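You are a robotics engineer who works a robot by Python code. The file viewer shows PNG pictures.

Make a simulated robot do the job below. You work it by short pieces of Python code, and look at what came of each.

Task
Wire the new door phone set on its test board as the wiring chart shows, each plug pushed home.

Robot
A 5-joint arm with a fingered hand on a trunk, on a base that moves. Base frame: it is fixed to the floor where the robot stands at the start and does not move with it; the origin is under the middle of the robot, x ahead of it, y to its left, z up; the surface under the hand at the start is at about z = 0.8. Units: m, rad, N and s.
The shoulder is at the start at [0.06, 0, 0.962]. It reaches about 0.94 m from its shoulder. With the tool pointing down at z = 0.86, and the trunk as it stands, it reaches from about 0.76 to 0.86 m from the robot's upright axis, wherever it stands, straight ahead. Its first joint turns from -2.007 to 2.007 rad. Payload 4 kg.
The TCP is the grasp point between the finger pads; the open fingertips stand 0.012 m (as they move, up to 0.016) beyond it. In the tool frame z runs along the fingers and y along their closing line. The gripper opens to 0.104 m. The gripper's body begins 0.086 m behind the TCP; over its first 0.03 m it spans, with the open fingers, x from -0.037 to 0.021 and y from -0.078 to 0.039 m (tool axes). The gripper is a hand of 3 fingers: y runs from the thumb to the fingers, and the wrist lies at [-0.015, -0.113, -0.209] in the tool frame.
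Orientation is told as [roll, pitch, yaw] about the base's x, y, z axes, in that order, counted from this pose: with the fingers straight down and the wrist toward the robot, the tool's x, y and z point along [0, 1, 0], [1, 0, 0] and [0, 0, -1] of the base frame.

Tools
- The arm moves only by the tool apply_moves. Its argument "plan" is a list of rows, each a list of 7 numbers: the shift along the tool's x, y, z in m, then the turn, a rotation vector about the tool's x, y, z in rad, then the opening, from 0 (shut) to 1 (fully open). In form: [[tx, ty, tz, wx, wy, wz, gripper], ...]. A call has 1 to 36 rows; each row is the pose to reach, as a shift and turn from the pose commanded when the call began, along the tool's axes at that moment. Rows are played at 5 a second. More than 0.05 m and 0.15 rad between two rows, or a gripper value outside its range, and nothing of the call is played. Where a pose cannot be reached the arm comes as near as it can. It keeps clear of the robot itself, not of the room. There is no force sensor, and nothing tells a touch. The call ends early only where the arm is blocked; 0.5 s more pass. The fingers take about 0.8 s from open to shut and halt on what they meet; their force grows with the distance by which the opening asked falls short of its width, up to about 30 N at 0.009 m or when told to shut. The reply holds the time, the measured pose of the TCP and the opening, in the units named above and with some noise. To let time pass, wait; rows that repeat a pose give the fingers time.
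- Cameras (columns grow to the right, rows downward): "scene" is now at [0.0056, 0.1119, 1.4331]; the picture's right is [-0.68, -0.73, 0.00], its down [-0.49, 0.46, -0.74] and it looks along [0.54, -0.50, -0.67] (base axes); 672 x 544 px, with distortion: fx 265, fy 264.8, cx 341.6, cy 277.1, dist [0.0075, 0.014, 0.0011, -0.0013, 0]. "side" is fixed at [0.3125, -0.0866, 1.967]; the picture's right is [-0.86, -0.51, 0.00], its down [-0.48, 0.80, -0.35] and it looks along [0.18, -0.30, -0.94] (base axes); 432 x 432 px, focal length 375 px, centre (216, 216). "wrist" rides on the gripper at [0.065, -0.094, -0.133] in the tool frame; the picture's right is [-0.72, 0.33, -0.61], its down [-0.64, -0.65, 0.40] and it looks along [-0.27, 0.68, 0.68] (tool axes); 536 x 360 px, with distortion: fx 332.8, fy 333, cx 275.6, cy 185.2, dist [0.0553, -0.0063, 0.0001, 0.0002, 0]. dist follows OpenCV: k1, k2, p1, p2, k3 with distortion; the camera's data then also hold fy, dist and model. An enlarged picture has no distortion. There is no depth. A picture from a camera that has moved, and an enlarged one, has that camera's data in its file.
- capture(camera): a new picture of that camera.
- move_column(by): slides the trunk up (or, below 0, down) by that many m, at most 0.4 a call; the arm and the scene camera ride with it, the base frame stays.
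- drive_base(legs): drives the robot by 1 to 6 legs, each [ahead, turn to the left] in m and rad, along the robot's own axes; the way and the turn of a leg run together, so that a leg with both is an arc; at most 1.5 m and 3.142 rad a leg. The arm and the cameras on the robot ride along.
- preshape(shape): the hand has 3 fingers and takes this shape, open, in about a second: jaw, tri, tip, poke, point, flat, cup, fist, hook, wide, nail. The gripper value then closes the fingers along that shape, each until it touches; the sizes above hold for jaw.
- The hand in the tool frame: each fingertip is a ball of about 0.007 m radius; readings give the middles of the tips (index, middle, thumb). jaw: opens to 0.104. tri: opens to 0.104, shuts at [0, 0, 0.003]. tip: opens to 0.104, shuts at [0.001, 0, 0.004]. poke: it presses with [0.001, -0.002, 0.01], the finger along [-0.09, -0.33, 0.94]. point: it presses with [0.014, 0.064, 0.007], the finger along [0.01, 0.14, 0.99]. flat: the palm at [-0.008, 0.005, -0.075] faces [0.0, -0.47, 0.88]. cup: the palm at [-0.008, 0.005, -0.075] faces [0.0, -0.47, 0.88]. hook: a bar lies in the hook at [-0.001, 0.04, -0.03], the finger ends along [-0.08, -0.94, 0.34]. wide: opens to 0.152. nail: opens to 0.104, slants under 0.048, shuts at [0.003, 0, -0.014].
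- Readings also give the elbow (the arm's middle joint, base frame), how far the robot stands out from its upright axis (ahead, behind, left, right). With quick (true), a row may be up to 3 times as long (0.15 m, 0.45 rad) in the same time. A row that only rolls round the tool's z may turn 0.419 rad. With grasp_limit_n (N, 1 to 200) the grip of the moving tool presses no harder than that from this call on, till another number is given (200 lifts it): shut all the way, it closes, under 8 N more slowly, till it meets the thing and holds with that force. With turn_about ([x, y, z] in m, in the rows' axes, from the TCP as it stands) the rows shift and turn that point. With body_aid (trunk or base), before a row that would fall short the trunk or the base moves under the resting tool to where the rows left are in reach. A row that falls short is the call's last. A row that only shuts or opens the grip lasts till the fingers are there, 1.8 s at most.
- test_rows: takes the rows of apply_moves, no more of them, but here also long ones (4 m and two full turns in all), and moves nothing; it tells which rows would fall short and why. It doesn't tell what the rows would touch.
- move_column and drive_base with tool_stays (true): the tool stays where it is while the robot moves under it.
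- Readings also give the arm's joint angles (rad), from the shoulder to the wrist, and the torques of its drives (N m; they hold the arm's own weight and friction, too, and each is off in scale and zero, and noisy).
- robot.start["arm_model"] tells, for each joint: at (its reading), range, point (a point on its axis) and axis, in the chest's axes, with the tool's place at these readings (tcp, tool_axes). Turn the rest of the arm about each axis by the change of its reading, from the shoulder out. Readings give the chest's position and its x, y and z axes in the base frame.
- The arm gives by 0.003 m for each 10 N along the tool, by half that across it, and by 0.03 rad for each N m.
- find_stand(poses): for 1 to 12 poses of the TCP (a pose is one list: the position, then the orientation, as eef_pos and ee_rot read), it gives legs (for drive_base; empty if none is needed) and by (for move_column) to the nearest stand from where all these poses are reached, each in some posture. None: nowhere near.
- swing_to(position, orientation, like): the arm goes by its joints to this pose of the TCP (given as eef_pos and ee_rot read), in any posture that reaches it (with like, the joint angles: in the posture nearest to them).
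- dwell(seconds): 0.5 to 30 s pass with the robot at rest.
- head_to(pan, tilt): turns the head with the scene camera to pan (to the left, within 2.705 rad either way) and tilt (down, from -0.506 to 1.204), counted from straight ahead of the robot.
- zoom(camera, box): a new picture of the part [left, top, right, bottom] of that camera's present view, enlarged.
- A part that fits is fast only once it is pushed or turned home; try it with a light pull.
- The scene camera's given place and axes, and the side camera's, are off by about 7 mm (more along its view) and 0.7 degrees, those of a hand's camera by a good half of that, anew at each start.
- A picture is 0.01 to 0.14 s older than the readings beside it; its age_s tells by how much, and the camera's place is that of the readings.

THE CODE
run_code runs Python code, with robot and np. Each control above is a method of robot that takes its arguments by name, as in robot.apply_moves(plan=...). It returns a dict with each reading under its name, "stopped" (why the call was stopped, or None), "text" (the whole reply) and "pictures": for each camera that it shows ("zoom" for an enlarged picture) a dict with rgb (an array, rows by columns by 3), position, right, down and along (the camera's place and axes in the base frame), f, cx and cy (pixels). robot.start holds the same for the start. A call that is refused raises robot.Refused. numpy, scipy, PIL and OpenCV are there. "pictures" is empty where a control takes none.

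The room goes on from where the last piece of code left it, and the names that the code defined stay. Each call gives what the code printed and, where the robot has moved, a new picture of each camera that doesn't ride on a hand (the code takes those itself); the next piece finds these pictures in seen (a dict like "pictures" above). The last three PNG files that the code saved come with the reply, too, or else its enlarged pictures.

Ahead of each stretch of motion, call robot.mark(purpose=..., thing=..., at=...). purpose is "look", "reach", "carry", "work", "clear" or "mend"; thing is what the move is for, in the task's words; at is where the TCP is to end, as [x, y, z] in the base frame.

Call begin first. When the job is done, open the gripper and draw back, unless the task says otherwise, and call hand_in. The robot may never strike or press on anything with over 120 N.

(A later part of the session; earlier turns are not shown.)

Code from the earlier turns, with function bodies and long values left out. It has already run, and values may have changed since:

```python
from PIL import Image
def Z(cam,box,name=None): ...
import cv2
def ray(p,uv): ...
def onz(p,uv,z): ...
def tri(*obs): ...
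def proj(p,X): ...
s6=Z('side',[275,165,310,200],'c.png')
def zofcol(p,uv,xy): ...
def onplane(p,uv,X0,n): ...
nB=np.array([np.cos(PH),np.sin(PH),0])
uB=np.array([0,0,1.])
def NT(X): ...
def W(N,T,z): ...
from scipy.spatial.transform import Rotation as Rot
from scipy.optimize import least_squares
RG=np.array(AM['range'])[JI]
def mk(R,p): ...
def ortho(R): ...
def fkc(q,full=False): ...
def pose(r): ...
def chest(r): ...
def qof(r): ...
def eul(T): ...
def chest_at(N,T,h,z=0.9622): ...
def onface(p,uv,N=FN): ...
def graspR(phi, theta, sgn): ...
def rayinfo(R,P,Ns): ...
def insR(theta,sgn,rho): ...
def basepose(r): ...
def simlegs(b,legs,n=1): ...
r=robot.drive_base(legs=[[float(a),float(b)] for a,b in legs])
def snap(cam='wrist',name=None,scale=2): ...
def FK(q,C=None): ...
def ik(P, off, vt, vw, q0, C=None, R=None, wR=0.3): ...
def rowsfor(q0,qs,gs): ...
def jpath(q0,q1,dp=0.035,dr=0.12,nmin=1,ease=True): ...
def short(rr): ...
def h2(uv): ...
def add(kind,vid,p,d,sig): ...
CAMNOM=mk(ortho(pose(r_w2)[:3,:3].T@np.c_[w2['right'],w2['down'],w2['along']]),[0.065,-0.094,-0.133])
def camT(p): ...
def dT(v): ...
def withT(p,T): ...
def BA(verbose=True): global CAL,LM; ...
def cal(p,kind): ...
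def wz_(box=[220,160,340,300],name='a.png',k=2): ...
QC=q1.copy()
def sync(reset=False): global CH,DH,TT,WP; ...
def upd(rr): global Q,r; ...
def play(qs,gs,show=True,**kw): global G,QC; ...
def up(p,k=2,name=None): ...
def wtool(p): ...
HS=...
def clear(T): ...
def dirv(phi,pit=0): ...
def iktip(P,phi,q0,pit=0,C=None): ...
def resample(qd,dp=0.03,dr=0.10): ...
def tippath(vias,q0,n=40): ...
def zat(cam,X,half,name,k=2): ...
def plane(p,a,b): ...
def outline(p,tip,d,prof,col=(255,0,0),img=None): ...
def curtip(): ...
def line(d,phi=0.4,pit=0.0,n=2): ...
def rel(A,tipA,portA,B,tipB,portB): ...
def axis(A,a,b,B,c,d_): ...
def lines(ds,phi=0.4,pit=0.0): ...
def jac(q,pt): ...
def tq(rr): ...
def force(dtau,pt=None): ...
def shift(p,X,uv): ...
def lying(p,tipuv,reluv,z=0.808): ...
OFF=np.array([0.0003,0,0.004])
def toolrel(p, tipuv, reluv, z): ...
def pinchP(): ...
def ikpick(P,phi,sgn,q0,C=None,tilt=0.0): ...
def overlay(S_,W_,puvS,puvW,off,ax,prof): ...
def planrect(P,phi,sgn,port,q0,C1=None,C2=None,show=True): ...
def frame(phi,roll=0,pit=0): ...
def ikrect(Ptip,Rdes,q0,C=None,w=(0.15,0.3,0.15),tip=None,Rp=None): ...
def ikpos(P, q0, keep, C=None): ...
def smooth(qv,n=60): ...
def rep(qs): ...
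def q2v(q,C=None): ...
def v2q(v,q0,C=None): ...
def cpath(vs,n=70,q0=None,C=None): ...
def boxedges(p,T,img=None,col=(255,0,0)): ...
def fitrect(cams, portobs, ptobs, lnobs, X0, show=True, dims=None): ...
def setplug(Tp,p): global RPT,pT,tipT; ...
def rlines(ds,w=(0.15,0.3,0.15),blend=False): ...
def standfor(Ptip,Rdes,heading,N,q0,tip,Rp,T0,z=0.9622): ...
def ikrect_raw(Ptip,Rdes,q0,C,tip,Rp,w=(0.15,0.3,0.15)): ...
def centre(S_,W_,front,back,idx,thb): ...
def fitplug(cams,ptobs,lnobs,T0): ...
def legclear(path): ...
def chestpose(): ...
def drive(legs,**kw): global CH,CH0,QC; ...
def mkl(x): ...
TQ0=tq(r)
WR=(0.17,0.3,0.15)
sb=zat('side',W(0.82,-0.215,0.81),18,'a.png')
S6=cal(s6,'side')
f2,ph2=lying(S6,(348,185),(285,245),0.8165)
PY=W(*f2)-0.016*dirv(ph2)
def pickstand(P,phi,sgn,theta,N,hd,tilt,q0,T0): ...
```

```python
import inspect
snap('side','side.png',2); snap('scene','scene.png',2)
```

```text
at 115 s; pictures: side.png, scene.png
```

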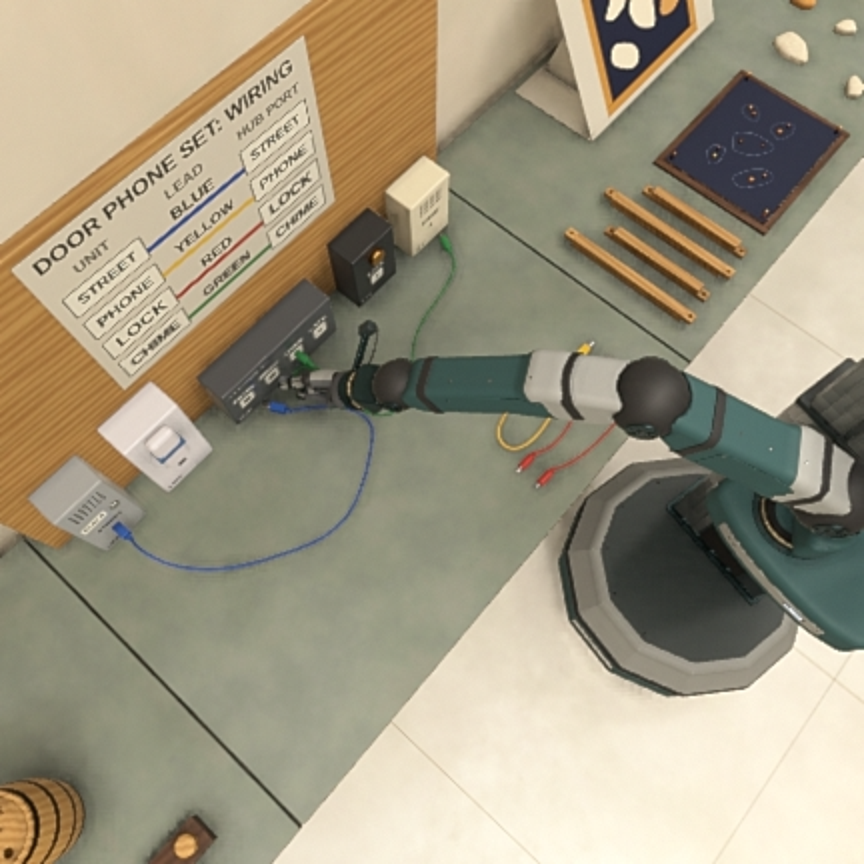

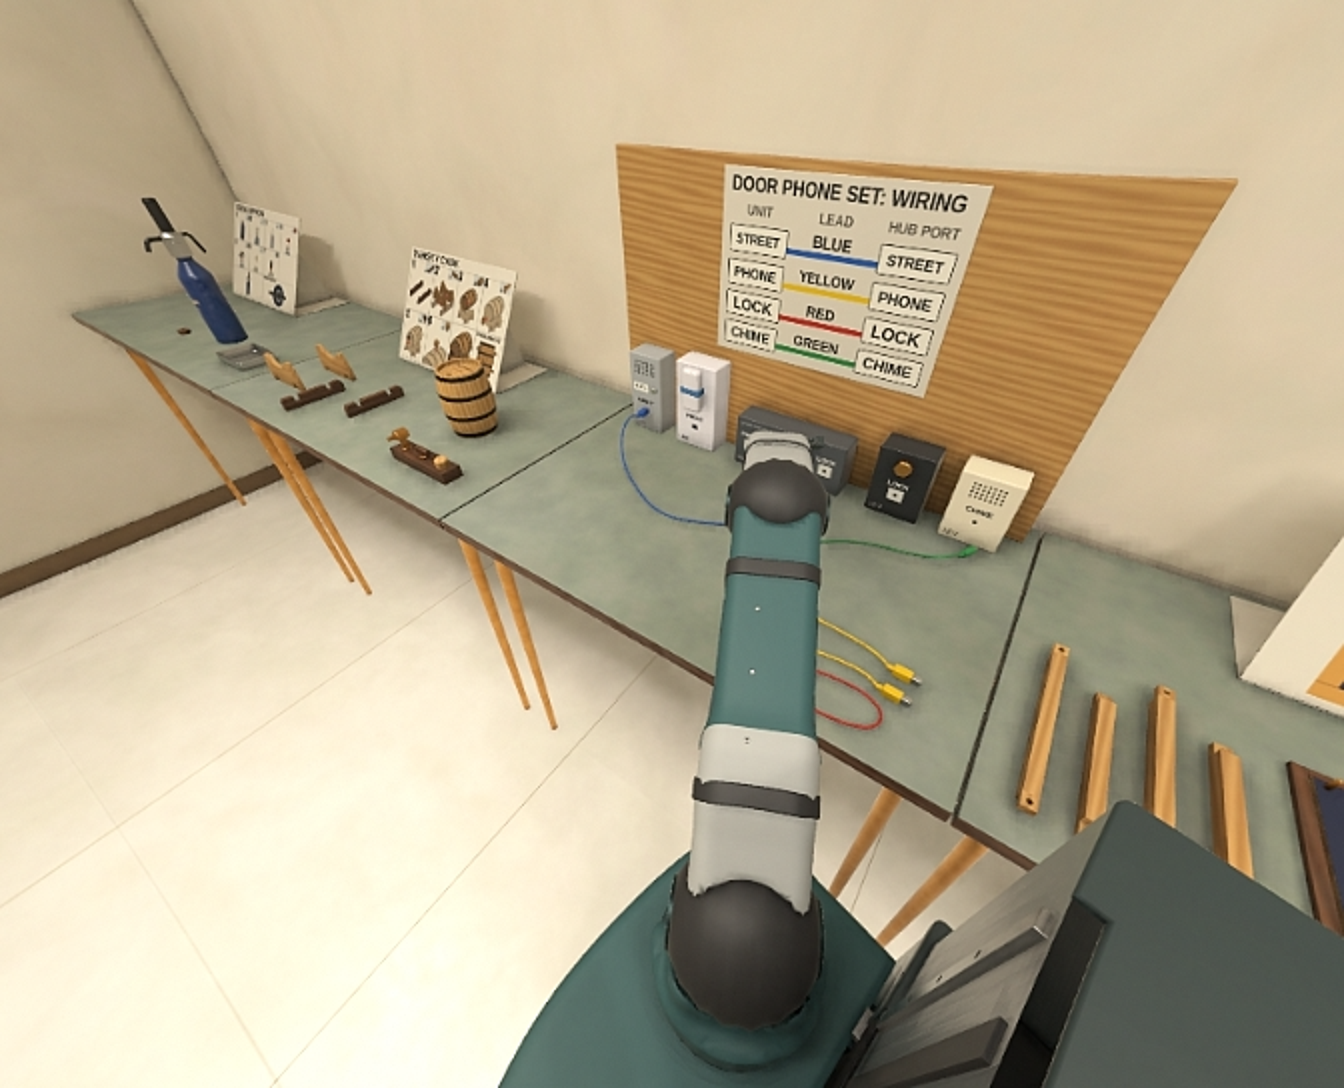

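```python
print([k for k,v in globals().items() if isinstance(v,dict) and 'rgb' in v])
w=snap()
Tc=camT(w)@np.linalg.inv(CAMNOM)
img=cv2.resize(w['rgb'],None,fx=2,fy=2,interpolation=cv2.INTER_CUBIC)
for th,col in ((47,(255,0,0)),(40,(0,0,255))):
  for sg in (1,-1):
    p=np.array([sg*np.cos(np.radians(th)),0,np.sin(np.radians(th))])
    for d in (-0.02,-0.01,0,0.018,0.031,0.045,0.06):
        uv=proj(cal(w,'wrist'),(Tc@np.r_[OFF+p*d,1])[:3])*2
        cv2.circle(img,tuple(int(x) for x in uv),5 if d==0.031 else 2,col,-1)
Image.fromarray(img).save('a.png')
T=FK(QC);print([NT(T[:3,i]).round(3) for i in range(3)],clear(T))
print(PY,NT(PY),ph2)
print(seen['scene']['position'] if 'scene' in seen else None)
```

```text
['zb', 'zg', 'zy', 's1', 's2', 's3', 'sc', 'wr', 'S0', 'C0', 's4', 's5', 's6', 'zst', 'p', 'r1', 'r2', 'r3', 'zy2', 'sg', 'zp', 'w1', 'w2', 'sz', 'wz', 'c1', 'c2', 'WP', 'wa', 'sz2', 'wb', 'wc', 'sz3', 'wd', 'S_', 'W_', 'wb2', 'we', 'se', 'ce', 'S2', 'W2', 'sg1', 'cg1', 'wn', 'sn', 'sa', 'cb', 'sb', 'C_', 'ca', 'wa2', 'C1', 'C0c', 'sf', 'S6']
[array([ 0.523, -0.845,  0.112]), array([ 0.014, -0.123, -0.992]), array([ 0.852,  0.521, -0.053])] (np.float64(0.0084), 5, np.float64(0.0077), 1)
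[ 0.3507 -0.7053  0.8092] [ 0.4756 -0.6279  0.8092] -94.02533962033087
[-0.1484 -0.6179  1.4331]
at 115 s; pictures: a.png
```

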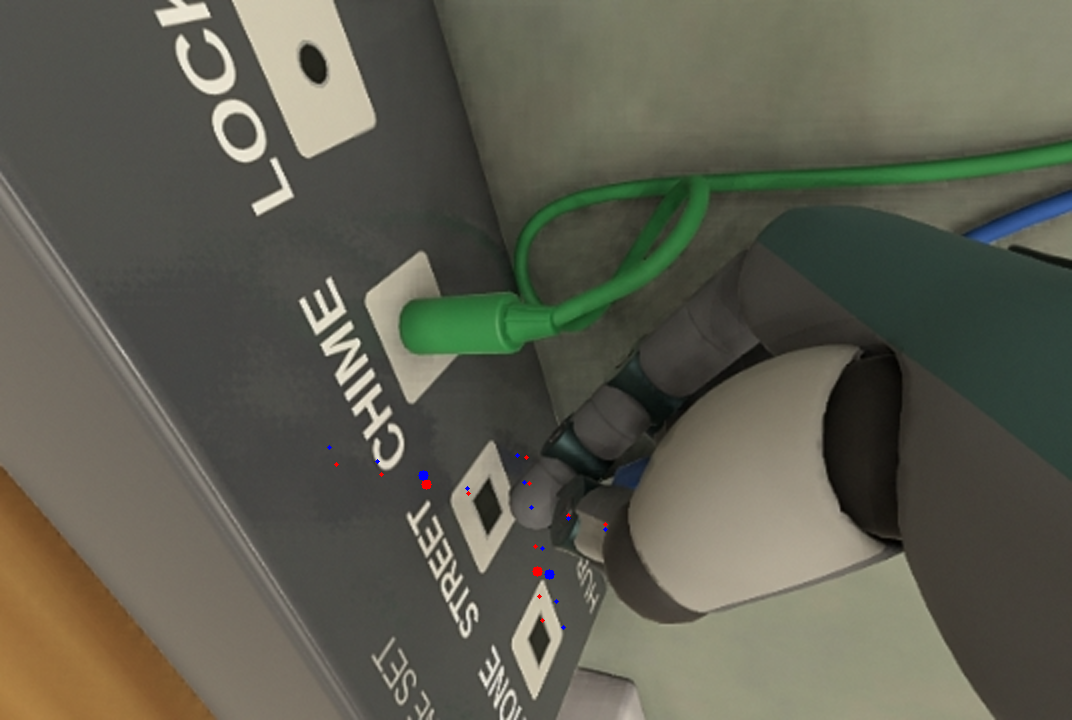

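```python
ims=[]
for k in ['WP','W_','we','wn','W2','wa2','wd']:
    p=globals()[k];Tc=camT(p)@np.linalg.inv(CAMNOM);img=p['rgb'].copy();sc_=600/img.shape[0]
    img=cv2.resize(img,None,fx=sc_,fy=sc_,interpolation=cv2.INTER_CUBIC)
    for sg in (-1,):
        pp=np.array([sg*np.cos(np.radians(47)),0,np.sin(np.radians(47))]);sd=np.cross([0,1,0],pp)
        for d in (0.018,0.031,0.045):
          for a,b in ((1,1),(1,-1),(-1,1),(-1,-1)):
            uv=proj(cal(p,'wrist'),(Tc@np.r_[OFF+pp*d+a*0.0057*sd+b*np.array([0,0.004,0]),1])[:3])*sc_
            cv2.circle(img,tuple(int(x) for x in uv),3,{0.018:(0,255,0),0.031:(255,0,0),0.045:(255,255,0)}[d],-1)
    cv2.putText(img,k,(10,30),0,1,(255,255,255),2);ims.append(img)
Image.fromarray(np.hstack(ims[:3])).save('a.png');Image.fromarray(np.hstack(ims[3:])).save('b.png')
```

```text
at 115 s; pictures: none, as the robot has not moved
```

```python
import os
Image.fromarray(np.hstack(ims[:3])).save('o1.png');Image.fromarray(np.hstack(ims[3:])).save('o2.png');print(os.getcwd(),[i.shape for i in ims])
```

```text
/workdir/runs/start0 [(600, 893, 3), (600, 901, 3), (600, 901, 3), (600, 901, 3), (600, 901, 3), (600, 901, 3), (600, 901, 3)]
at 115 s; pictures: none, as the robot has not moved
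```

View /workdir/runs/start0/o1.png

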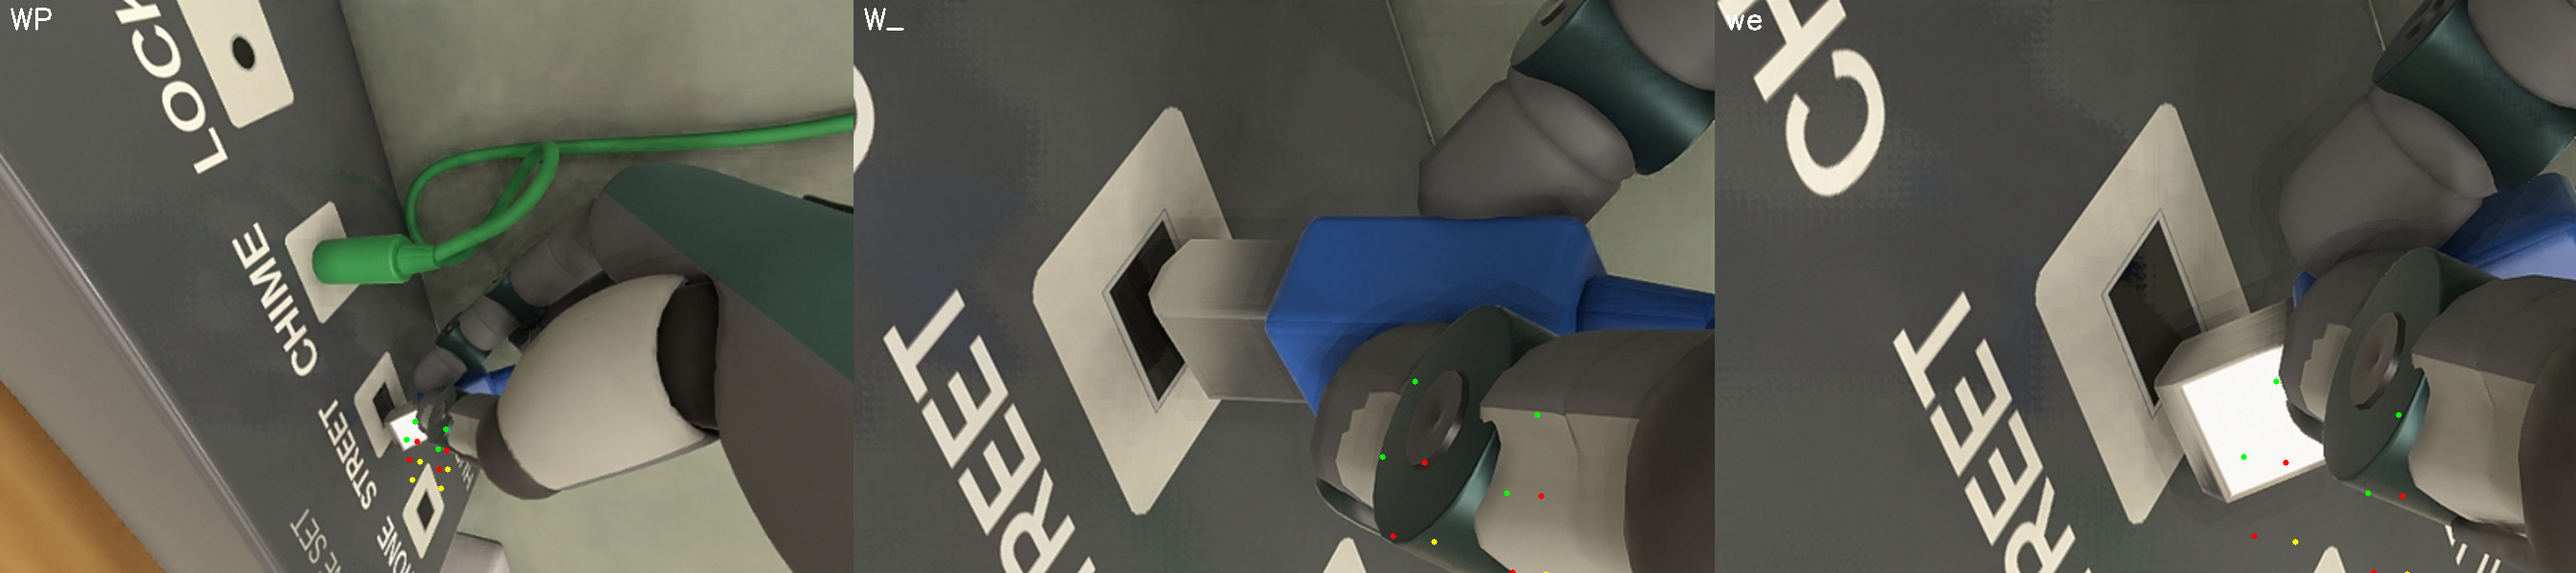

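View /workdir/runs/start0/o2.png

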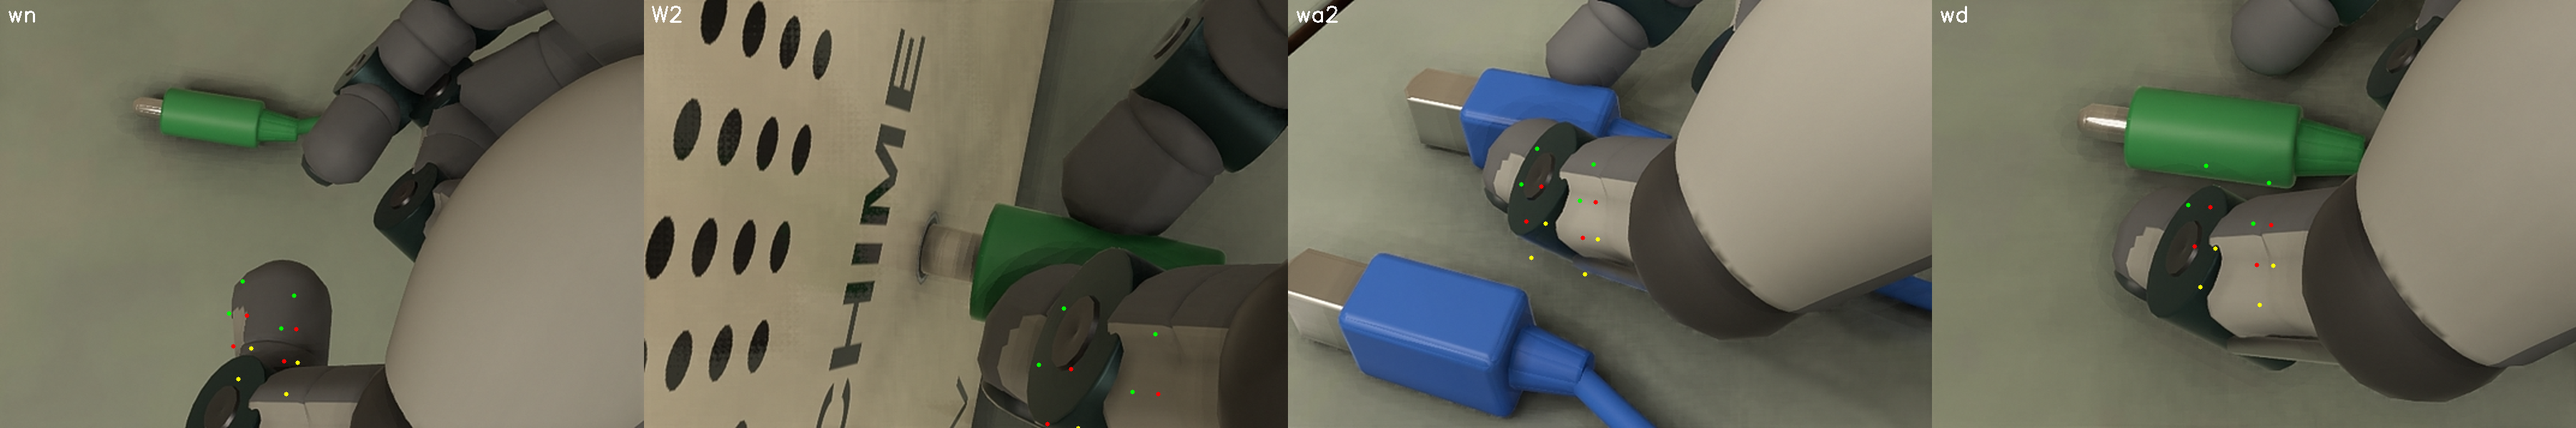

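```python
def held(P,phi,q,C,front=0.030):
    T=FK(q,C);Rp=T[:3,:3].T@frame(phi)
    return OFF+Rp[:,0]*front,Rp
def ikflat(Ptip,q0,C,tip,Rp,up=0.0,sgn=-1):
    # roll joint at its stop, tool z pitched up by `up` degrees
    def mkq(x): return np.r_[x,sgn*2.995]
    def f(x):
        T=FK(mkq(x),C);return np.r_[(T[:3,:3]@tip+T[:3,3]-Ptip)*100,T[2,2]-np.sin(np.radians(up))]
    s=least_squares(f,np.clip(q0[:4],RG[:4,0]+1e-4,RG[:4,1]-1e-4),bounds=(RG[:4,0],RG[:4,1]),xtol=1e-13,ftol=1e-13,gtol=1e-13)
    q=mkq(s.x);err=np.degrees(NT(Rot.from_matrix(FK(q,C)[:3,:3]@Rp@frame(0.4).T).as_rotvec()))
    return q,err,np.abs(s.fun).max()/100
for th in (44,47,50,53):
  for tilt in (0,-3):
    Tb,qp,t_,e,C=pickstand(PY,ph2,-1,th,0.075,52,np.radians(tilt),np.array([1.82,0.51,2.15,-0.62,-1.1]),-0.2)
    tip,Rp=held(PY,ph2,qp,C);Rp=Rp@Rot.from_rotvec([-np.pi/2,0,0]).as_matrix()
    print('th',th,'tilt',tilt,'pick T',round(Tb,3),qp.round(2),clear(FK(qp,C)))
    for port,Nb in (('uP',0.14),('hP',0.12)):
      for upd_ in (-2,1.5):
        Pt=LM[port].copy();Pt[2]=0.8515;Pt=Pt+0.006*nB
        def f(x): return [ikflat(Pt,np.array([1.6,1.1,0.9,0.2]),chest_at(Nb,x[0],55),tip,Rp,upd_)[1][2]]
        s=least_squares(f,[0.4],diff_step=1e-3);C2=chest_at(Nb,s.x[0],55);q,err,e=ikflat(Pt,np.array([1.6,1.1,0.9,0.2]),C2,tip,Rp,upd_)
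        print('   ',port,'up',upd_,'T',s.x.round(3),q.round(2),err.round(1),round(e,4),clear(FK(q,C2))[:2],'leg',round(legclear(np.array([[Nb,s.x[0]]])),3))
```

```text
th 44 tilt 0 pick T -0.255 [ 1.72  0.4   2.21 -0.43 -1.01] (np.float64(-0.0014), 1, np.float64(0.3302), 4)
    uP up -2 T [-0.] [ 1.09  0.57  1.91 -0.23 -3.  ] [-165.8  -50.4   -2.2] 0.0 (np.float64(0.0065), 4) leg 0.01
    uP up 1.5 T [-0.726] [ 0.21  1.45  0.25  0.48 -3.  ] [-128.5 -116.2   -3. ] 0.0 (np.float64(-0.0), 4) leg -0.023
    hP up -2 T [-0.454] [ 0.65  0.68  1.7  -0.14 -3.  ] [-150.9  -84.9   -0. ] 0.0 (np.float64(0.0065), 4) leg 0.076
    hP up 1.5 T [-0.84] [ 0.25  1.45  0.26  0.48 -3.  ] [-130.6 -113.9   -3.2] 0.0 (np.float64(-0.0), 4) leg -0.003
th 44 tilt -3 pick T -0.275 [ 1.7   0.38  2.28 -0.51 -0.97] (np.float64(-0.0021), 1, np.float64(0.3329), 4)
    uP up -2 T [-0.715] [ 0.22  1.43  0.24  0.57 -3.  ] [-131.  -116.9   -0.8] 0.0 (np.float64(0.0065), 4) leg -0.024
    uP up 1.5 T [-0.725] [ 0.21  1.44  0.28  0.47 -3.  ] [-130.2 -117.5   -6.1] 0.0 (np.float64(-0.0), 4) leg -0.023
    hP up -2 T [-0.829] [ 0.26  1.41  0.28  0.55 -3.  ] [-133.1 -114.5   -0.9] 0.0 (np.float64(0.0065), 4) leg -0.004
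    hP up 1.5 T [-0.84] [ 0.25  1.43  0.29  0.46 -3.  ] [-132.4 -115.1   -6.3] 0.0 (np.float64(-0.0), 4) leg -0.003
th 47 tilt 0 pick T -0.231 [ 1.75  0.44  2.17 -0.46 -1.06] (np.float64(-0.0015), 1, np.float64(0.3297), 4)
    uP up -2 T [-0.267] [ 0.71  0.6   1.85 -0.2  -3.  ] [-155.1  -76.9   -0. ] 0.0 (np.float64(0.0067), 4) leg 0.193
    uP up 1.5 T [-0.727] [ 0.21  1.44  0.27  0.48 -3.  ] [-131.3 -112.9   -2.8] 0.0 (np.float64(0.0001), 4) leg -0.022
    hP up -2 T [-0.413] [ 0.71  0.65  1.75 -0.16 -3.  ] [-155.1  -76.9   -0. ] 0.0 (np.float64(0.0067), 4) leg 0.103
    hP up 1.5 T [-0.842] [ 0.25  1.43  0.29  0.47 -3.  ] [-133.4 -110.5   -3. ] 0.0 (np.float64(0.0001), 4) leg -0.003
th 47 tilt -3 pick T -0.252 [ 1.73  0.42  2.24 -0.55 -1.02] (np.float64(-0.0021), 1, np.float64(0.3323), 4)
    uP up -2 T [-0.717] [ 0.22  1.42  0.26  0.56 -3.  ] [-133.9 -113.7   -0.4] 0.0 (np.float64(0.0067), 4) leg -0.024
    uP up 1.5 T [-0.727] [ 0.21  1.46  0.23  0.5  -3.  ] [-133.1 -114.2   -5.8] 0.0 (np.float64(0.0001), 4) leg -0.022
    hP up -2 T [-0.831] [ 0.26  1.41  0.29  0.55 -3.  ] [-136.  -111.2   -0.5] 0.0 (np.float64(0.0067), 4) leg -0.004
    hP up 1.5 T [-0.842] [ 0.25  1.45  0.25  0.49 -3.  ] [-135.2 -111.8   -5.9] 0.0 (np.float64(0.0001), 4) leg -0.003
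th 50 tilt 0 pick T -0.208 [ 1.77  0.48  2.13 -0.5  -1.1 ] (np.float64(-0.0015), 1, np.float64(0.3294), 4)
    uP up -2 T [-0.227] [ 0.76  0.58  1.89 -0.22 -3.  ] [-158.9  -68.7   -0. ] 0.0 (np.float64(0.0069), 4) leg 0.161
    uP up 1.5 T [-0.] [ 1.09  0.58  1.94 -0.34 -3.  ] [-169.1  -42.5   -6.7] 0.0 (np.float64(0.0002), 4) leg 0.01
    hP up -2 T [-0.372] [ 0.76  0.63  1.79 -0.18 -3.  ] [-158.9  -68.7   -0. ] 0.0 (np.float64(0.0069), 4) leg 0.131
    hP up 1.5 T [-0.843] [ 0.24  1.43  0.29  0.47 -3.  ] [-136.1 -107.1   -2.7] 0.0 (np.float64(0.0002), 4) leg -0.003
th 50 tilt -3 pick T -0.229 [ 1.75  0.46  2.2  -0.59 -1.06] (np.float64(-0.0021), 1, np.float64(0.3317), 4)
    uP up -2 T [-0.718] [ 0.22  1.41  0.28  0.55 -3.  ] [-136.8 -110.4   -0.1] 0.0 (np.float64(0.0069), 4) leg -0.024
    uP up 1.5 T [-0.729] [ 0.21  1.45  0.26  0.48 -3.  ] [-135.9 -110.9   -5.4] 0.0 (np.float64(0.0002), 4) leg -0.022
    hP up -2 T [-0.833] [ 0.25  1.43  0.26  0.56 -3.  ] [-138.8 -107.8   -0.2] 0.0 (np.float64(0.0069), 4) leg -0.004
    hP up 1.5 T [-0.843] [ 0.24  1.44  0.26  0.48 -3.  ] [-138.  -108.4   -5.5] 0.0 (np.float64(0.0002), 4) leg -0.003
th 53 tilt 0 pick T -0.187 [ 1.79  0.52  2.09 -0.54 -1.15] (np.float64(-0.0016), 1, np.float64(0.3291), 4)
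    uP up -2 T [-0.189] [ 0.81  0.57  1.91 -0.23 -3.  ] [-162.3  -60.3    0. ] 0.0 (np.float64(0.007), 4) leg 0.131
    uP up 1.5 T [-0.73] [ 0.21  1.46  0.23  0.49 -3.  ] [-136.7 -106.2   -2.2] 0.0 (np.float64(0.0003), 4) leg -0.022
    hP up -2 T [-0.333] [ 0.81  0.61  1.83 -0.19 -3.  ] [-162.3  -60.3   -0. ] 0.0 (np.float64(0.007), 4) leg 0.161
    hP up 1.5 T [-0.844] [ 0.24  1.43  0.29  0.47 -3.  ] [-138.7 -103.7   -2.4] 0.0 (np.float64(0.0003), 4) leg -0.002
th 53 tilt -3 pick T -0.208 [ 1.77  0.5   2.16 -0.63 -1.1 ] (np.float64(-0.0022), 1, np.float64(0.3313), 4)
    uP up -2 T [-0.605] [ 0.31  0.97  1.14  0.13 -3.  ] [-144.6 -100.     0. ] 0.0 (np.float64(0.007), 4) leg -0.013
    uP up 1.5 T [-0.73] [ 0.21  1.44  0.27  0.48 -3.  ] [-138.7 -107.5   -5. ] 0.0 (np.float64(0.0003), 4) leg -0.022
    hP up -2 T [-0.762] [ 0.31  1.08  0.94  0.23 -3.  ] [-144.6 -100.    -0. ] 0.0 (np.float64(0.007), 4) leg -0.002
    hP up 1.5 T [-0.845] [ 0.24  1.45  0.25  0.48 -3.  ] [-140.6 -105.    -5.1] 0.0 (np.float64(0.0003), 4) leg -0.002
at 115 s; pictures: none, as the robot has not moved
```

```python
for th in (44,47,50,53):
  for tilt in (0,-3):
    Tb,qp,t_,e,C=pickstand(PY,ph2,-1,th,0.075,52,np.radians(tilt),np.array([1.82,0.51,2.15,-0.62,-1.1]),-0.2)
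    tip,Rp=held(PY,ph2,qp,C);Rp=Rp@Rot.from_rotvec([np.pi/2,0,0]).as_matrix()
    print('th',th,'tilt',tilt,'pick T',round(Tb,3),qp.round(2))
    for port,Nb in (('uP',0.14),('hP',0.12)):
      for upd_ in (-2,0.5):
        Pt=LM[port].copy();Pt[2]=0.8515;Pt=Pt+0.006*nB
        def f(x): return [ikflat(Pt,np.array([1.6,1.1,0.9,0.2]),chest_at(Nb,x[0],55),tip,Rp,upd_)[1][2]]
        s=least_squares(f,[0.3],diff_step=1e-3);C2=chest_at(Nb,s.x[0],55);q,err,e=ikflat(Pt,np.array([1.6,1.1,0.9,0.2]),C2,tip,Rp,upd_)
        print('   ',port,'up',upd_,'T',s.x.round(3),q.round(2),err.round(1),round(e,4),clear(FK(q,C2))[:2],'leg',round(legclear(np.array([[Nb,s.x[0]]])),3))
```

```text
th 44 tilt 0 pick T -0.255 [ 1.72  0.4   2.21 -0.43 -1.01]
    uP up -2 T [0.497] [ 1.67  1.18  0.74  0.33 -3.  ] [ 6.  -3.3 -0. ] 0.0 (np.float64(0.0065), 4) leg 0.063
    uP up 0.5 T [0.5] [ 1.67  1.17  0.78  0.25 -3.  ] [ 4.4 -5.2 -0. ] 0.0 (np.float64(0.0018), 4) leg 0.065
    hP up -2 T [0.382] [ 1.67  1.48  0.21  0.47 -3.  ] [ 2.8 -7.  -0. ] 0.0008 (np.float64(-0.0025), 4) leg 0.02
    hP up 0.5 T [0.382] [ 1.67  1.48  0.21  0.47 -3.  ] [ 2.8 -7.  -0. ] 0.0004 (np.float64(-0.0026), 4) leg 0.02
th 44 tilt -3 pick T -0.275 [ 1.7   0.38  2.28 -0.51 -0.97]
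    uP up -2 T [0.496] [ 1.67  1.17  0.75  0.32 -3.  ] [ 3.  -3.3 -0. ] 0.0 (np.float64(0.0065), 4) leg 0.063
    uP up 0.5 T [0.498] [ 1.67  1.17  0.79  0.24 -3.  ] [ 1.4 -5.2 -0. ] 0.0 (np.float64(0.0018), 4) leg 0.064
    hP up -2 T [0.377] [ 1.67  1.47  0.21  0.51 -3.  ] [ 0.9 -5.8  0. ] 0.0006 (np.float64(0.0005), 4) leg 0.018
    hP up 0.5 T [0.377] [ 1.67  1.47  0.21  0.51 -3.  ] [ 0.9 -5.8  0. ] 0.0001 (np.float64(0.0004), 4) leg 0.018
th 47 tilt 0 pick T -0.231 [ 1.75  0.44  2.17 -0.46 -1.06]
    uP up -2 T [0.438] [ 1.61  1.01  1.06  0.17 -3.  ] [ 6.2 -3.  -0. ] 0.0 (np.float64(0.0067), 4) leg 0.029
    uP up 0.5 T [0.441] [ 1.62  1.02  1.09  0.1  -3.  ] [ 4.6 -5.  -0. ] 0.0 (np.float64(0.002), 4) leg 0.03
    hP up -2 T [0.315] [ 1.61  1.13  0.84  0.28 -3.  ] [ 6.2 -3.   0. ] 0.0 (np.float64(0.0067), 4) leg 0.001
    hP up 0.5 T [0.318] [ 1.62  1.13  0.87  0.21 -3.  ] [ 4.6 -5.   0. ] 0.0 (np.float64(0.002), 4) leg 0.001
th 47 tilt -3 pick T -0.252 [ 1.73  0.42  2.24 -0.55 -1.02]
    uP up -2 T [0.438] [ 1.61  1.01  1.07  0.17 -3.  ] [ 3.2 -3.  -0. ] 0.0 (np.float64(0.0067), 4) leg 0.028
    uP up 0.5 T [0.439] [ 1.61  1.01  1.09  0.1  -3.  ] [ 1.6 -5.  -0. ] 0.0 (np.float64(0.002), 4) leg 0.029
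    hP up -2 T [0.315] [ 1.61  1.13  0.84  0.28 -3.  ] [ 3.2 -3.   0. ] 0.0 (np.float64(0.0067), 4) leg 0.0
    hP up 0.5 T [0.317] [ 1.61  1.12  0.88  0.2  -3.  ] [ 1.6 -5.   0. ] 0.0 (np.float64(0.002), 4) leg 0.001
th 50 tilt 0 pick T -0.208 [ 1.77  0.48  2.13 -0.5  -1.1 ]
    uP up -2 T [0.385] [ 1.56  0.91  1.27  0.07 -3.  ] [ 6.3 -2.6  0. ] 0.0 (np.float64(0.0069), 4) leg 0.003
    uP up 0.5 T [0.387] [ 1.56  0.91  1.29  0.   -3.  ] [ 4.9 -4.7  0. ] 0.0 (np.float64(0.0021), 4) leg 0.004
    hP up -2 T [0.26] [ 1.56  0.99  1.1   0.15 -3.  ] [ 6.3 -2.6  0. ] 0.0 (np.float64(0.0069), 4) leg -0.005
    hP up 0.5 T [0.263] [ 1.56  1.    1.12  0.08 -3.  ] [ 4.9 -4.7  0. ] 0.0 (np.float64(0.0021), 4) leg -0.005
th 50 tilt -3 pick T -0.229 [ 1.75  0.46  2.2  -0.59 -1.06]
    uP up -2 T [0.384] [ 1.56  0.91  1.27  0.07 -3.  ] [ 3.3 -2.6  0. ] 0.0 (np.float64(0.0069), 4) leg 0.003
    uP up 0.5 T [0.386] [ 1.56  0.91  1.29 -0.   -3.  ] [ 1.9 -4.7  0. ] 0.0 (np.float64(0.0021), 4) leg 0.003
    hP up -2 T [0.26] [ 1.56  0.99  1.1   0.15 -3.  ] [ 3.3 -2.6  0. ] 0.0 (np.float64(0.0069), 4) leg -0.005
    hP up 0.5 T [0.261] [ 1.56  0.99  1.13  0.08 -3.  ] [ 1.9 -4.7  0. ] 0.0 (np.float64(0.0021), 4) leg -0.005
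th 53 tilt 0 pick T -0.187 [ 1.79  0.52  2.09 -0.54 -1.15]
    uP up -2 T [0.335] [ 1.51  0.83  1.42  0.   -3.  ] [ 6.5 -2.3  0. ] 0.0 (np.float64(0.007), 4) leg -0.014
    uP up 0.5 T [0.338] [ 1.51  0.84  1.44 -0.07 -3.  ] [ 5.1 -4.4  0. ] 0.0 (np.float64(0.0022), 4) leg -0.014
    hP up -2 T [0.209] [ 1.51  0.9   1.28  0.07 -3.  ] [ 6.5 -2.3  0. ] 0.0 (np.float64(0.007), 4) leg -0.001
    hP up 0.5 T [0.211] [ 1.51  0.91  1.3  -0.   -3.  ] [ 5.1 -4.4  0. ] 0.0 (np.float64(0.0022), 4) leg -0.002
th 53 tilt -3 pick T -0.208 [ 1.77  0.5   2.16 -0.63 -1.1 ]
    uP up -2 T [0.335] [ 1.51  0.83  1.42  0.   -3.  ] [ 3.5 -2.3  0. ] 0.0 (np.float64(0.007), 4) leg -0.014
    uP up 0.5 T [0.336] [ 1.51  0.83  1.44 -0.07 -3.  ] [ 2.1 -4.5  0. ] 0.0 (np.float64(0.0022), 4) leg -0.014
    hP up -2 T [0.208] [ 1.51  0.9   1.28  0.07 -3.  ] [ 3.5 -2.3  0. ] 0.0 (np.float64(0.007), 4) leg -0.001
    hP up 0.5 T [0.21] [ 1.51  0.91  1.3  -0.   -3.  ] [ 2.1 -4.5  0. ] 0.0 (np.float64(0.0022), 4) leg -0.001
at 115 s; pictures: none, as the robot has not moved
```

```python
TILT=np.radians(-3)
Tb,qp,t_,e,Cp=pickstand(PY,ph2,-1,51,0.075,58,TILT,np.array([1.85,0.5,2.15,-0.6,-1.1]),-0.2);print(Tb,qp)
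Tp_=FK(qp,Cp)
vpre=q2v(qp,Cp);vpre[:3]+=np.array([0,0,0.075])-dirv(ph2)*0.0
qpre=v2q(vpre,qp,Cp);print('qpre',qpre)
v0=q2v(QC);az=Rot.from_euler('z',0).apply(FK(QC)[:3,2]);az[2]=0;az/=np.linalg.norm(az)
v1=v0.copy();v1[:3]+=-az*0.045+uB*0.02;v1[4]-=0.05
v3=q2v(qpre)
v2=0.62*v0+0.38*v3;v2[2]=0.955;v2[:3]+=-nB*0.02
qd=cpath([v1,v2,v3],n=90);qs=resample(qd,0.045,0.14);rep(qs);print(np.array(qs)[::4].round(2))
b0=chestpose();print(b0)
def solvelegs(b0,goal,x0,w=0.02):
    def f(x):
        e=simlegs(b0,x.reshape(-1,2))[-1]-goal
        return np.r_[e*[10,10,3],w*x[1::2],w*(x[0::2]-np.mean(x[0::2]))]
    s=least_squares(f,np.array(x0,float).ravel());L=s.x.reshape(-1,2);path=simlegs(b0,L,15)
    print('legs',L.round(3).tolist(),'end',path[-1].round(3),'N range',path[:,0].min().round(3),path[:,0].max().round(3),'legclear',round(legclear(path),3),'max head',np.degrees(path[:,2].max()).round(1));return L,path
L,path=solvelegs(b0,np.array([0.075,Tb,np.radians(58)]),[[0.2,0.5],[0.25,-0.8]])
```

```text
-0.2197858311838824 [ 1.8624  0.4889  2.1613 -0.5892 -1.0742]
qpre [ 1.8624  0.3078  2.1452 -0.3919 -1.0742]
28 rows; min table 0.0172 min board 0.0253
[[0.821, -0.253, 0.86], [0.771, -0.313, 0.898], [0.75, -0.38, 0.93], [0.737, -0.451, 0.952], [0.712, -0.538, 0.957], [0.682, -0.629, 0.956], [0.653, -0.718, 0.948], [0.627, -0.797, 0.932], [0.605, -0.863, 0.91], [0.591, -0.908, 0.89], [0.591, -0.908, 0.89]]
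[[ 0.9   0.91  1.24  0.11  2.98]
 [ 0.99  0.6   1.67 -0.01  2.6 ]
 [ 1.13  0.42  1.83 -0.04  1.95]
 [ 1.31  0.28  1.96 -0.07  1.2 ]
 [ 1.5   0.18  2.06 -0.1   0.44]
 [ 1.67  0.17  2.11 -0.18 -0.25]
 [ 1.8   0.24  2.14 -0.31 -0.8 ]]
[ 0.077  -0.6644  1.3587]
legs [[0.601, 0.311], [-0.16, -0.658]] end [ 0.075 -0.22   1.012] N range 0.075 0.12 legclear 0.036 max head 95.7
at 115 s; pictures: none, as the robot has not moved
```

```python
def solvelegs(b0,goal,x0,w=0.01,wl=0.3):
    x0=np.array(x0,float).ravel()
    def f(x):
        e=simlegs(b0,x.reshape(-1,2))[-1]-goal
        return np.r_[e*[30,30,10],w*x[1::2],wl*(x[0::2]-x0[0::2])]
    s=least_squares(f,x0);L=s.x.reshape(-1,2);path=simlegs(b0,L,15)
    print('legs',L.round(3).tolist(),'end',path[-1].round(3),'N range',path[:,0].min().round(3),path[:,0].max().round(3),'legclear',round(legclear(path),3),'head',np.degrees([path[:,2].min(),path[:,2].max()]).round(1));return L,path
L,path=solvelegs(b0,np.array([0.075,Tb,np.radians(58)]),[[0.23,0.5],[0.23,-0.8]])
assert legclear(path)>0.02
robot.mark(purpose='clear',thing='hub STREET port',at=FK(qs[5])[:3,3].tolist())
gs=[min(0.24,0.06*i) for i in range(len(qs))]
play(qs[:7],gs[:7],grasp_limit_n=10) if False else None
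robot.mark(purpose='reach',thing='yellow plug',at=PY.tolist())
play(qs,gs,grasp_limit_n=10)
drive(L)
```

```text
legs [[0.23, 0.604], [0.228, -0.95]] end [ 0.075 -0.22   1.012] N range 0.038 0.085 legclear 0.037 head [ 58.  112.4]
Traceback (most recent call last):
  File "code104", line 14, in <module>
    play(qs,gs,grasp_limit_n=10)
    ~~~~^^^^^^^^^^^^^^^^^^^^^^^^
  File "code20", line 20, in play
    rr=robot.apply_moves(plan=rowsfor(QC,qs,gs),**kw);upd(rr);G=gs[-1]
Refused: row 9 steps farther than a row can; nothing moved
at 115 s; pictures: scene, side
```

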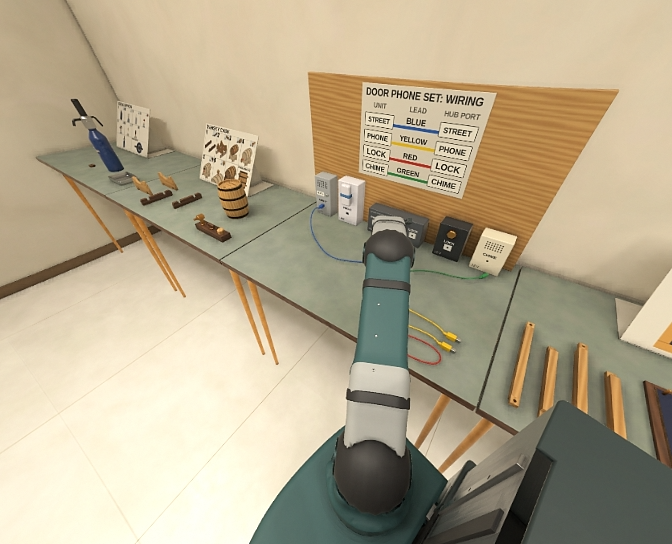

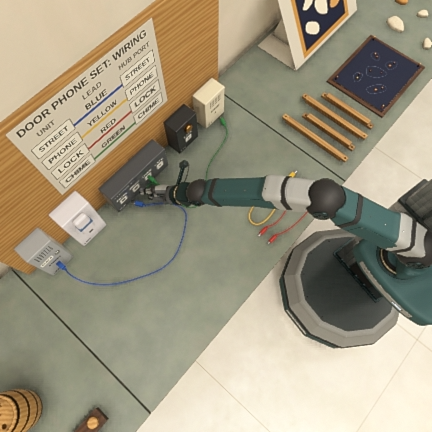

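```python
qs=resample(qd,0.038,0.115);print(len(qs))
gs=[min(0.24,0.06*i) for i in range(len(qs))]
robot.mark(purpose='reach',thing='yellow plug',at=PY.tolist())
play(qs,gs,grasp_limit_n=10)
drive(L)
```

```text
34
t 122.1 stopped None NT [ 0.5922 -0.9102  0.8906] w 0.027 tips [[-0.0008, 0.0189, 0.0042], [-0.0089, -0.0025, -0.0465], [-0.0002, -0.0202, 0.0012]] q [ 1.862  0.298  2.147 -0.394 -1.077] tq [ -0.3  -11.33  -5.3   -0.84  -0.14] chest z 0.9627 
 q err [-0.0004 -0.0098  0.0018 -0.0021 -0.0028]
t 126.7 stopped None NT [ 0.4743 -0.6247  0.8917] w 0.027 tips [[-0.0008, 0.0189, 0.0042], [-0.0089, -0.0025, -0.0465], [-0.0002, -0.0202, 0.0012]] q [ 1.862  0.298  2.147 -0.393 -1.073] tq [ -0.71 -11.09  -5.12  -0.89  -0.18] chest z 0.9621 base [ 0.0787 -0.219 ] 57.6 q-QC [-0.0004 -0.0098  0.0018 -0.0011  0.0012]
([[0.0003, -0.0006, 0.0043], [-0.0003, 0.0, 0.0049]], array([-0.0079, -0.0066, -0.0027]))
at 127 s; pictures: scene, side
```

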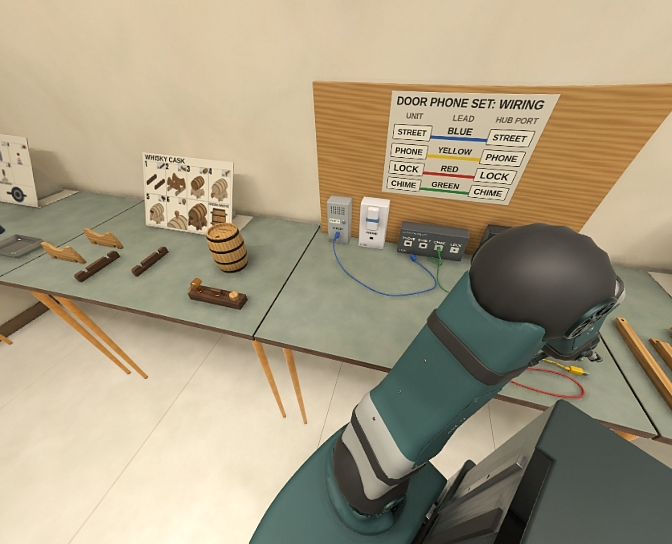

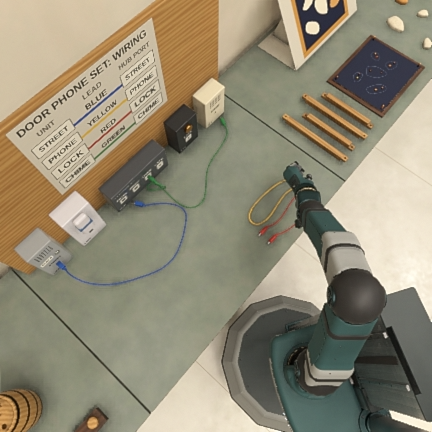

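```python
QC[1]-=0.009;QC[2]+=0.001;QC[3]-=0.001
print(sync(True))
snap('wrist','a.png',2)
cU=zat('scene',0.5*(LM['uS']+LM['uP'])+uB*0.03,48,'b.png',1) if False else Z('scene',[305,178,417,268],'b.png')
cH=Z('scene',[375,205,487,295],'c.png')
print(cU['rgb'].shape)
```

```text
([[0.0001, -0.0002, -0.0007], [-0.0005, 0.0004, -0.0001]], array([-0.0002, -0.002 , -0.0027]))
(544, 672, 3)
at 127 s; pictures: a.png, b.png, c.png
```

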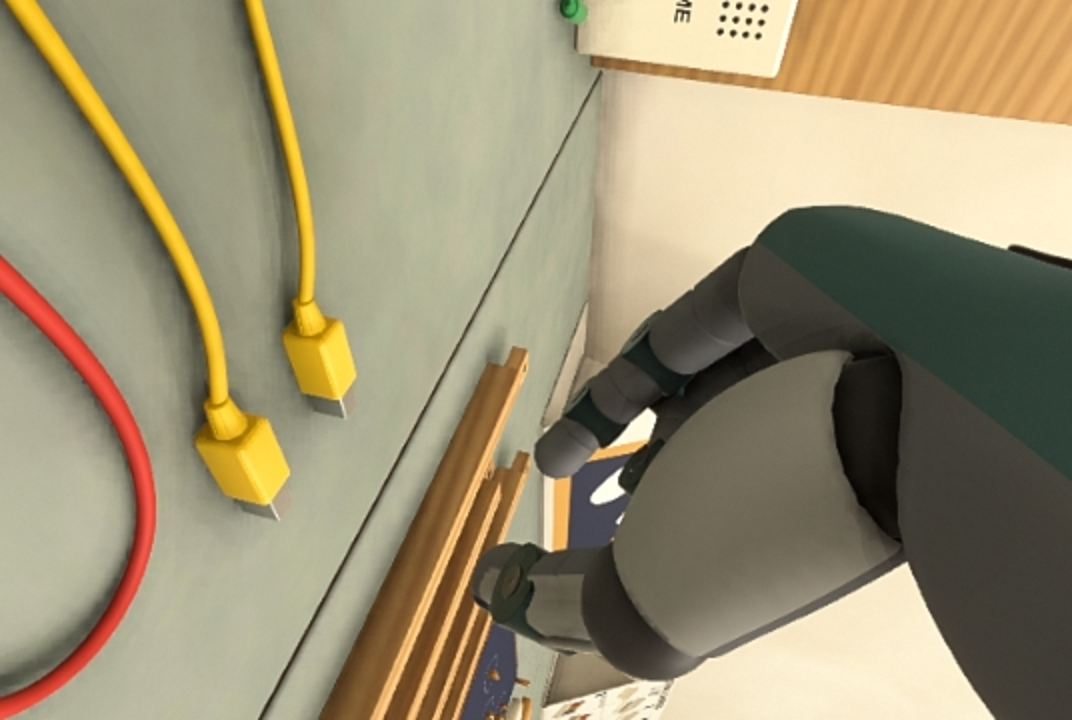

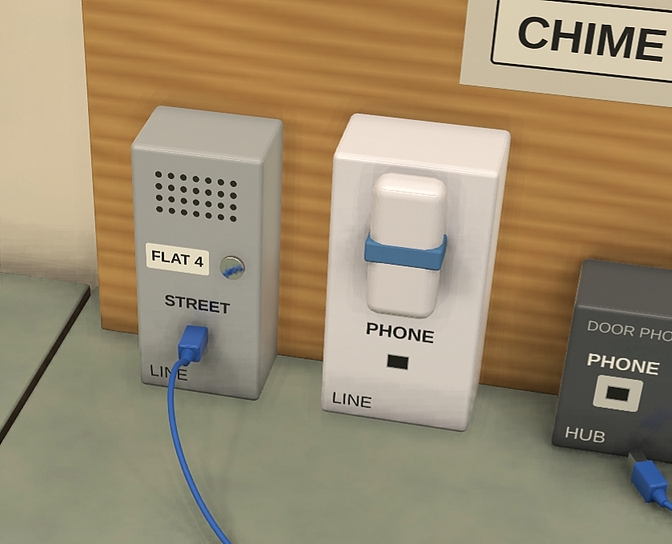

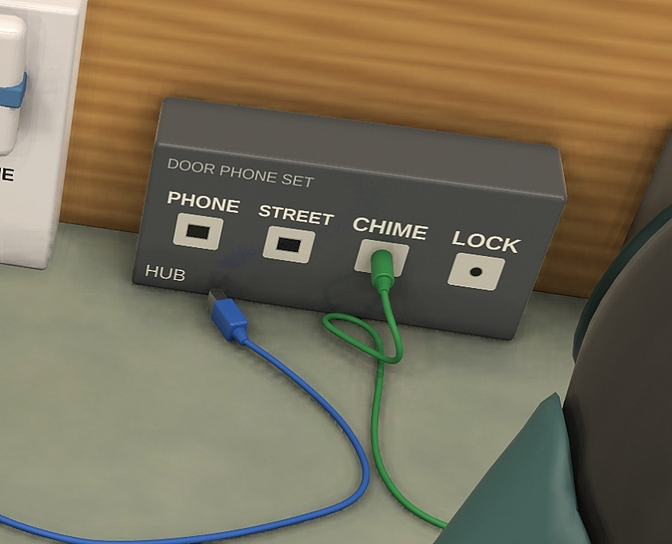

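```python
wy=wz_([80,170,190,270],'a.png')
print(wy['rgb'].shape)
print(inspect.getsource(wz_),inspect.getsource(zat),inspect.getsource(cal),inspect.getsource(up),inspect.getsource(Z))
```

```text
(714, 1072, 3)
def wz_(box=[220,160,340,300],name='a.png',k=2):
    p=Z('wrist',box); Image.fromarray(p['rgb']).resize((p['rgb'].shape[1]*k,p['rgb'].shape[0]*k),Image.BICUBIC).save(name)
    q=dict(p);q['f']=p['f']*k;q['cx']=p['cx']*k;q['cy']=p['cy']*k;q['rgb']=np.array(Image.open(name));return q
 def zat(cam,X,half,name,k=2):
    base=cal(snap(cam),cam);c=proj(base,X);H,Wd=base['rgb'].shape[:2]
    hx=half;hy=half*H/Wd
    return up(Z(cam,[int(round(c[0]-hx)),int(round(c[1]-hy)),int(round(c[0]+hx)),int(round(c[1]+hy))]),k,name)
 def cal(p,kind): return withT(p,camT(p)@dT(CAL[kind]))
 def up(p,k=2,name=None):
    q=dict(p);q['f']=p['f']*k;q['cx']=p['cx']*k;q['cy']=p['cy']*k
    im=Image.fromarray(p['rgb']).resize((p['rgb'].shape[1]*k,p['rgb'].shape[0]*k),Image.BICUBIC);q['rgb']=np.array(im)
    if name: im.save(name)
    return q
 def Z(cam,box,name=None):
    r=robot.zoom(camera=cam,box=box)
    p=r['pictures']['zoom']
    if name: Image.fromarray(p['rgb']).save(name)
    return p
at 127 s; pictures: a.png
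```

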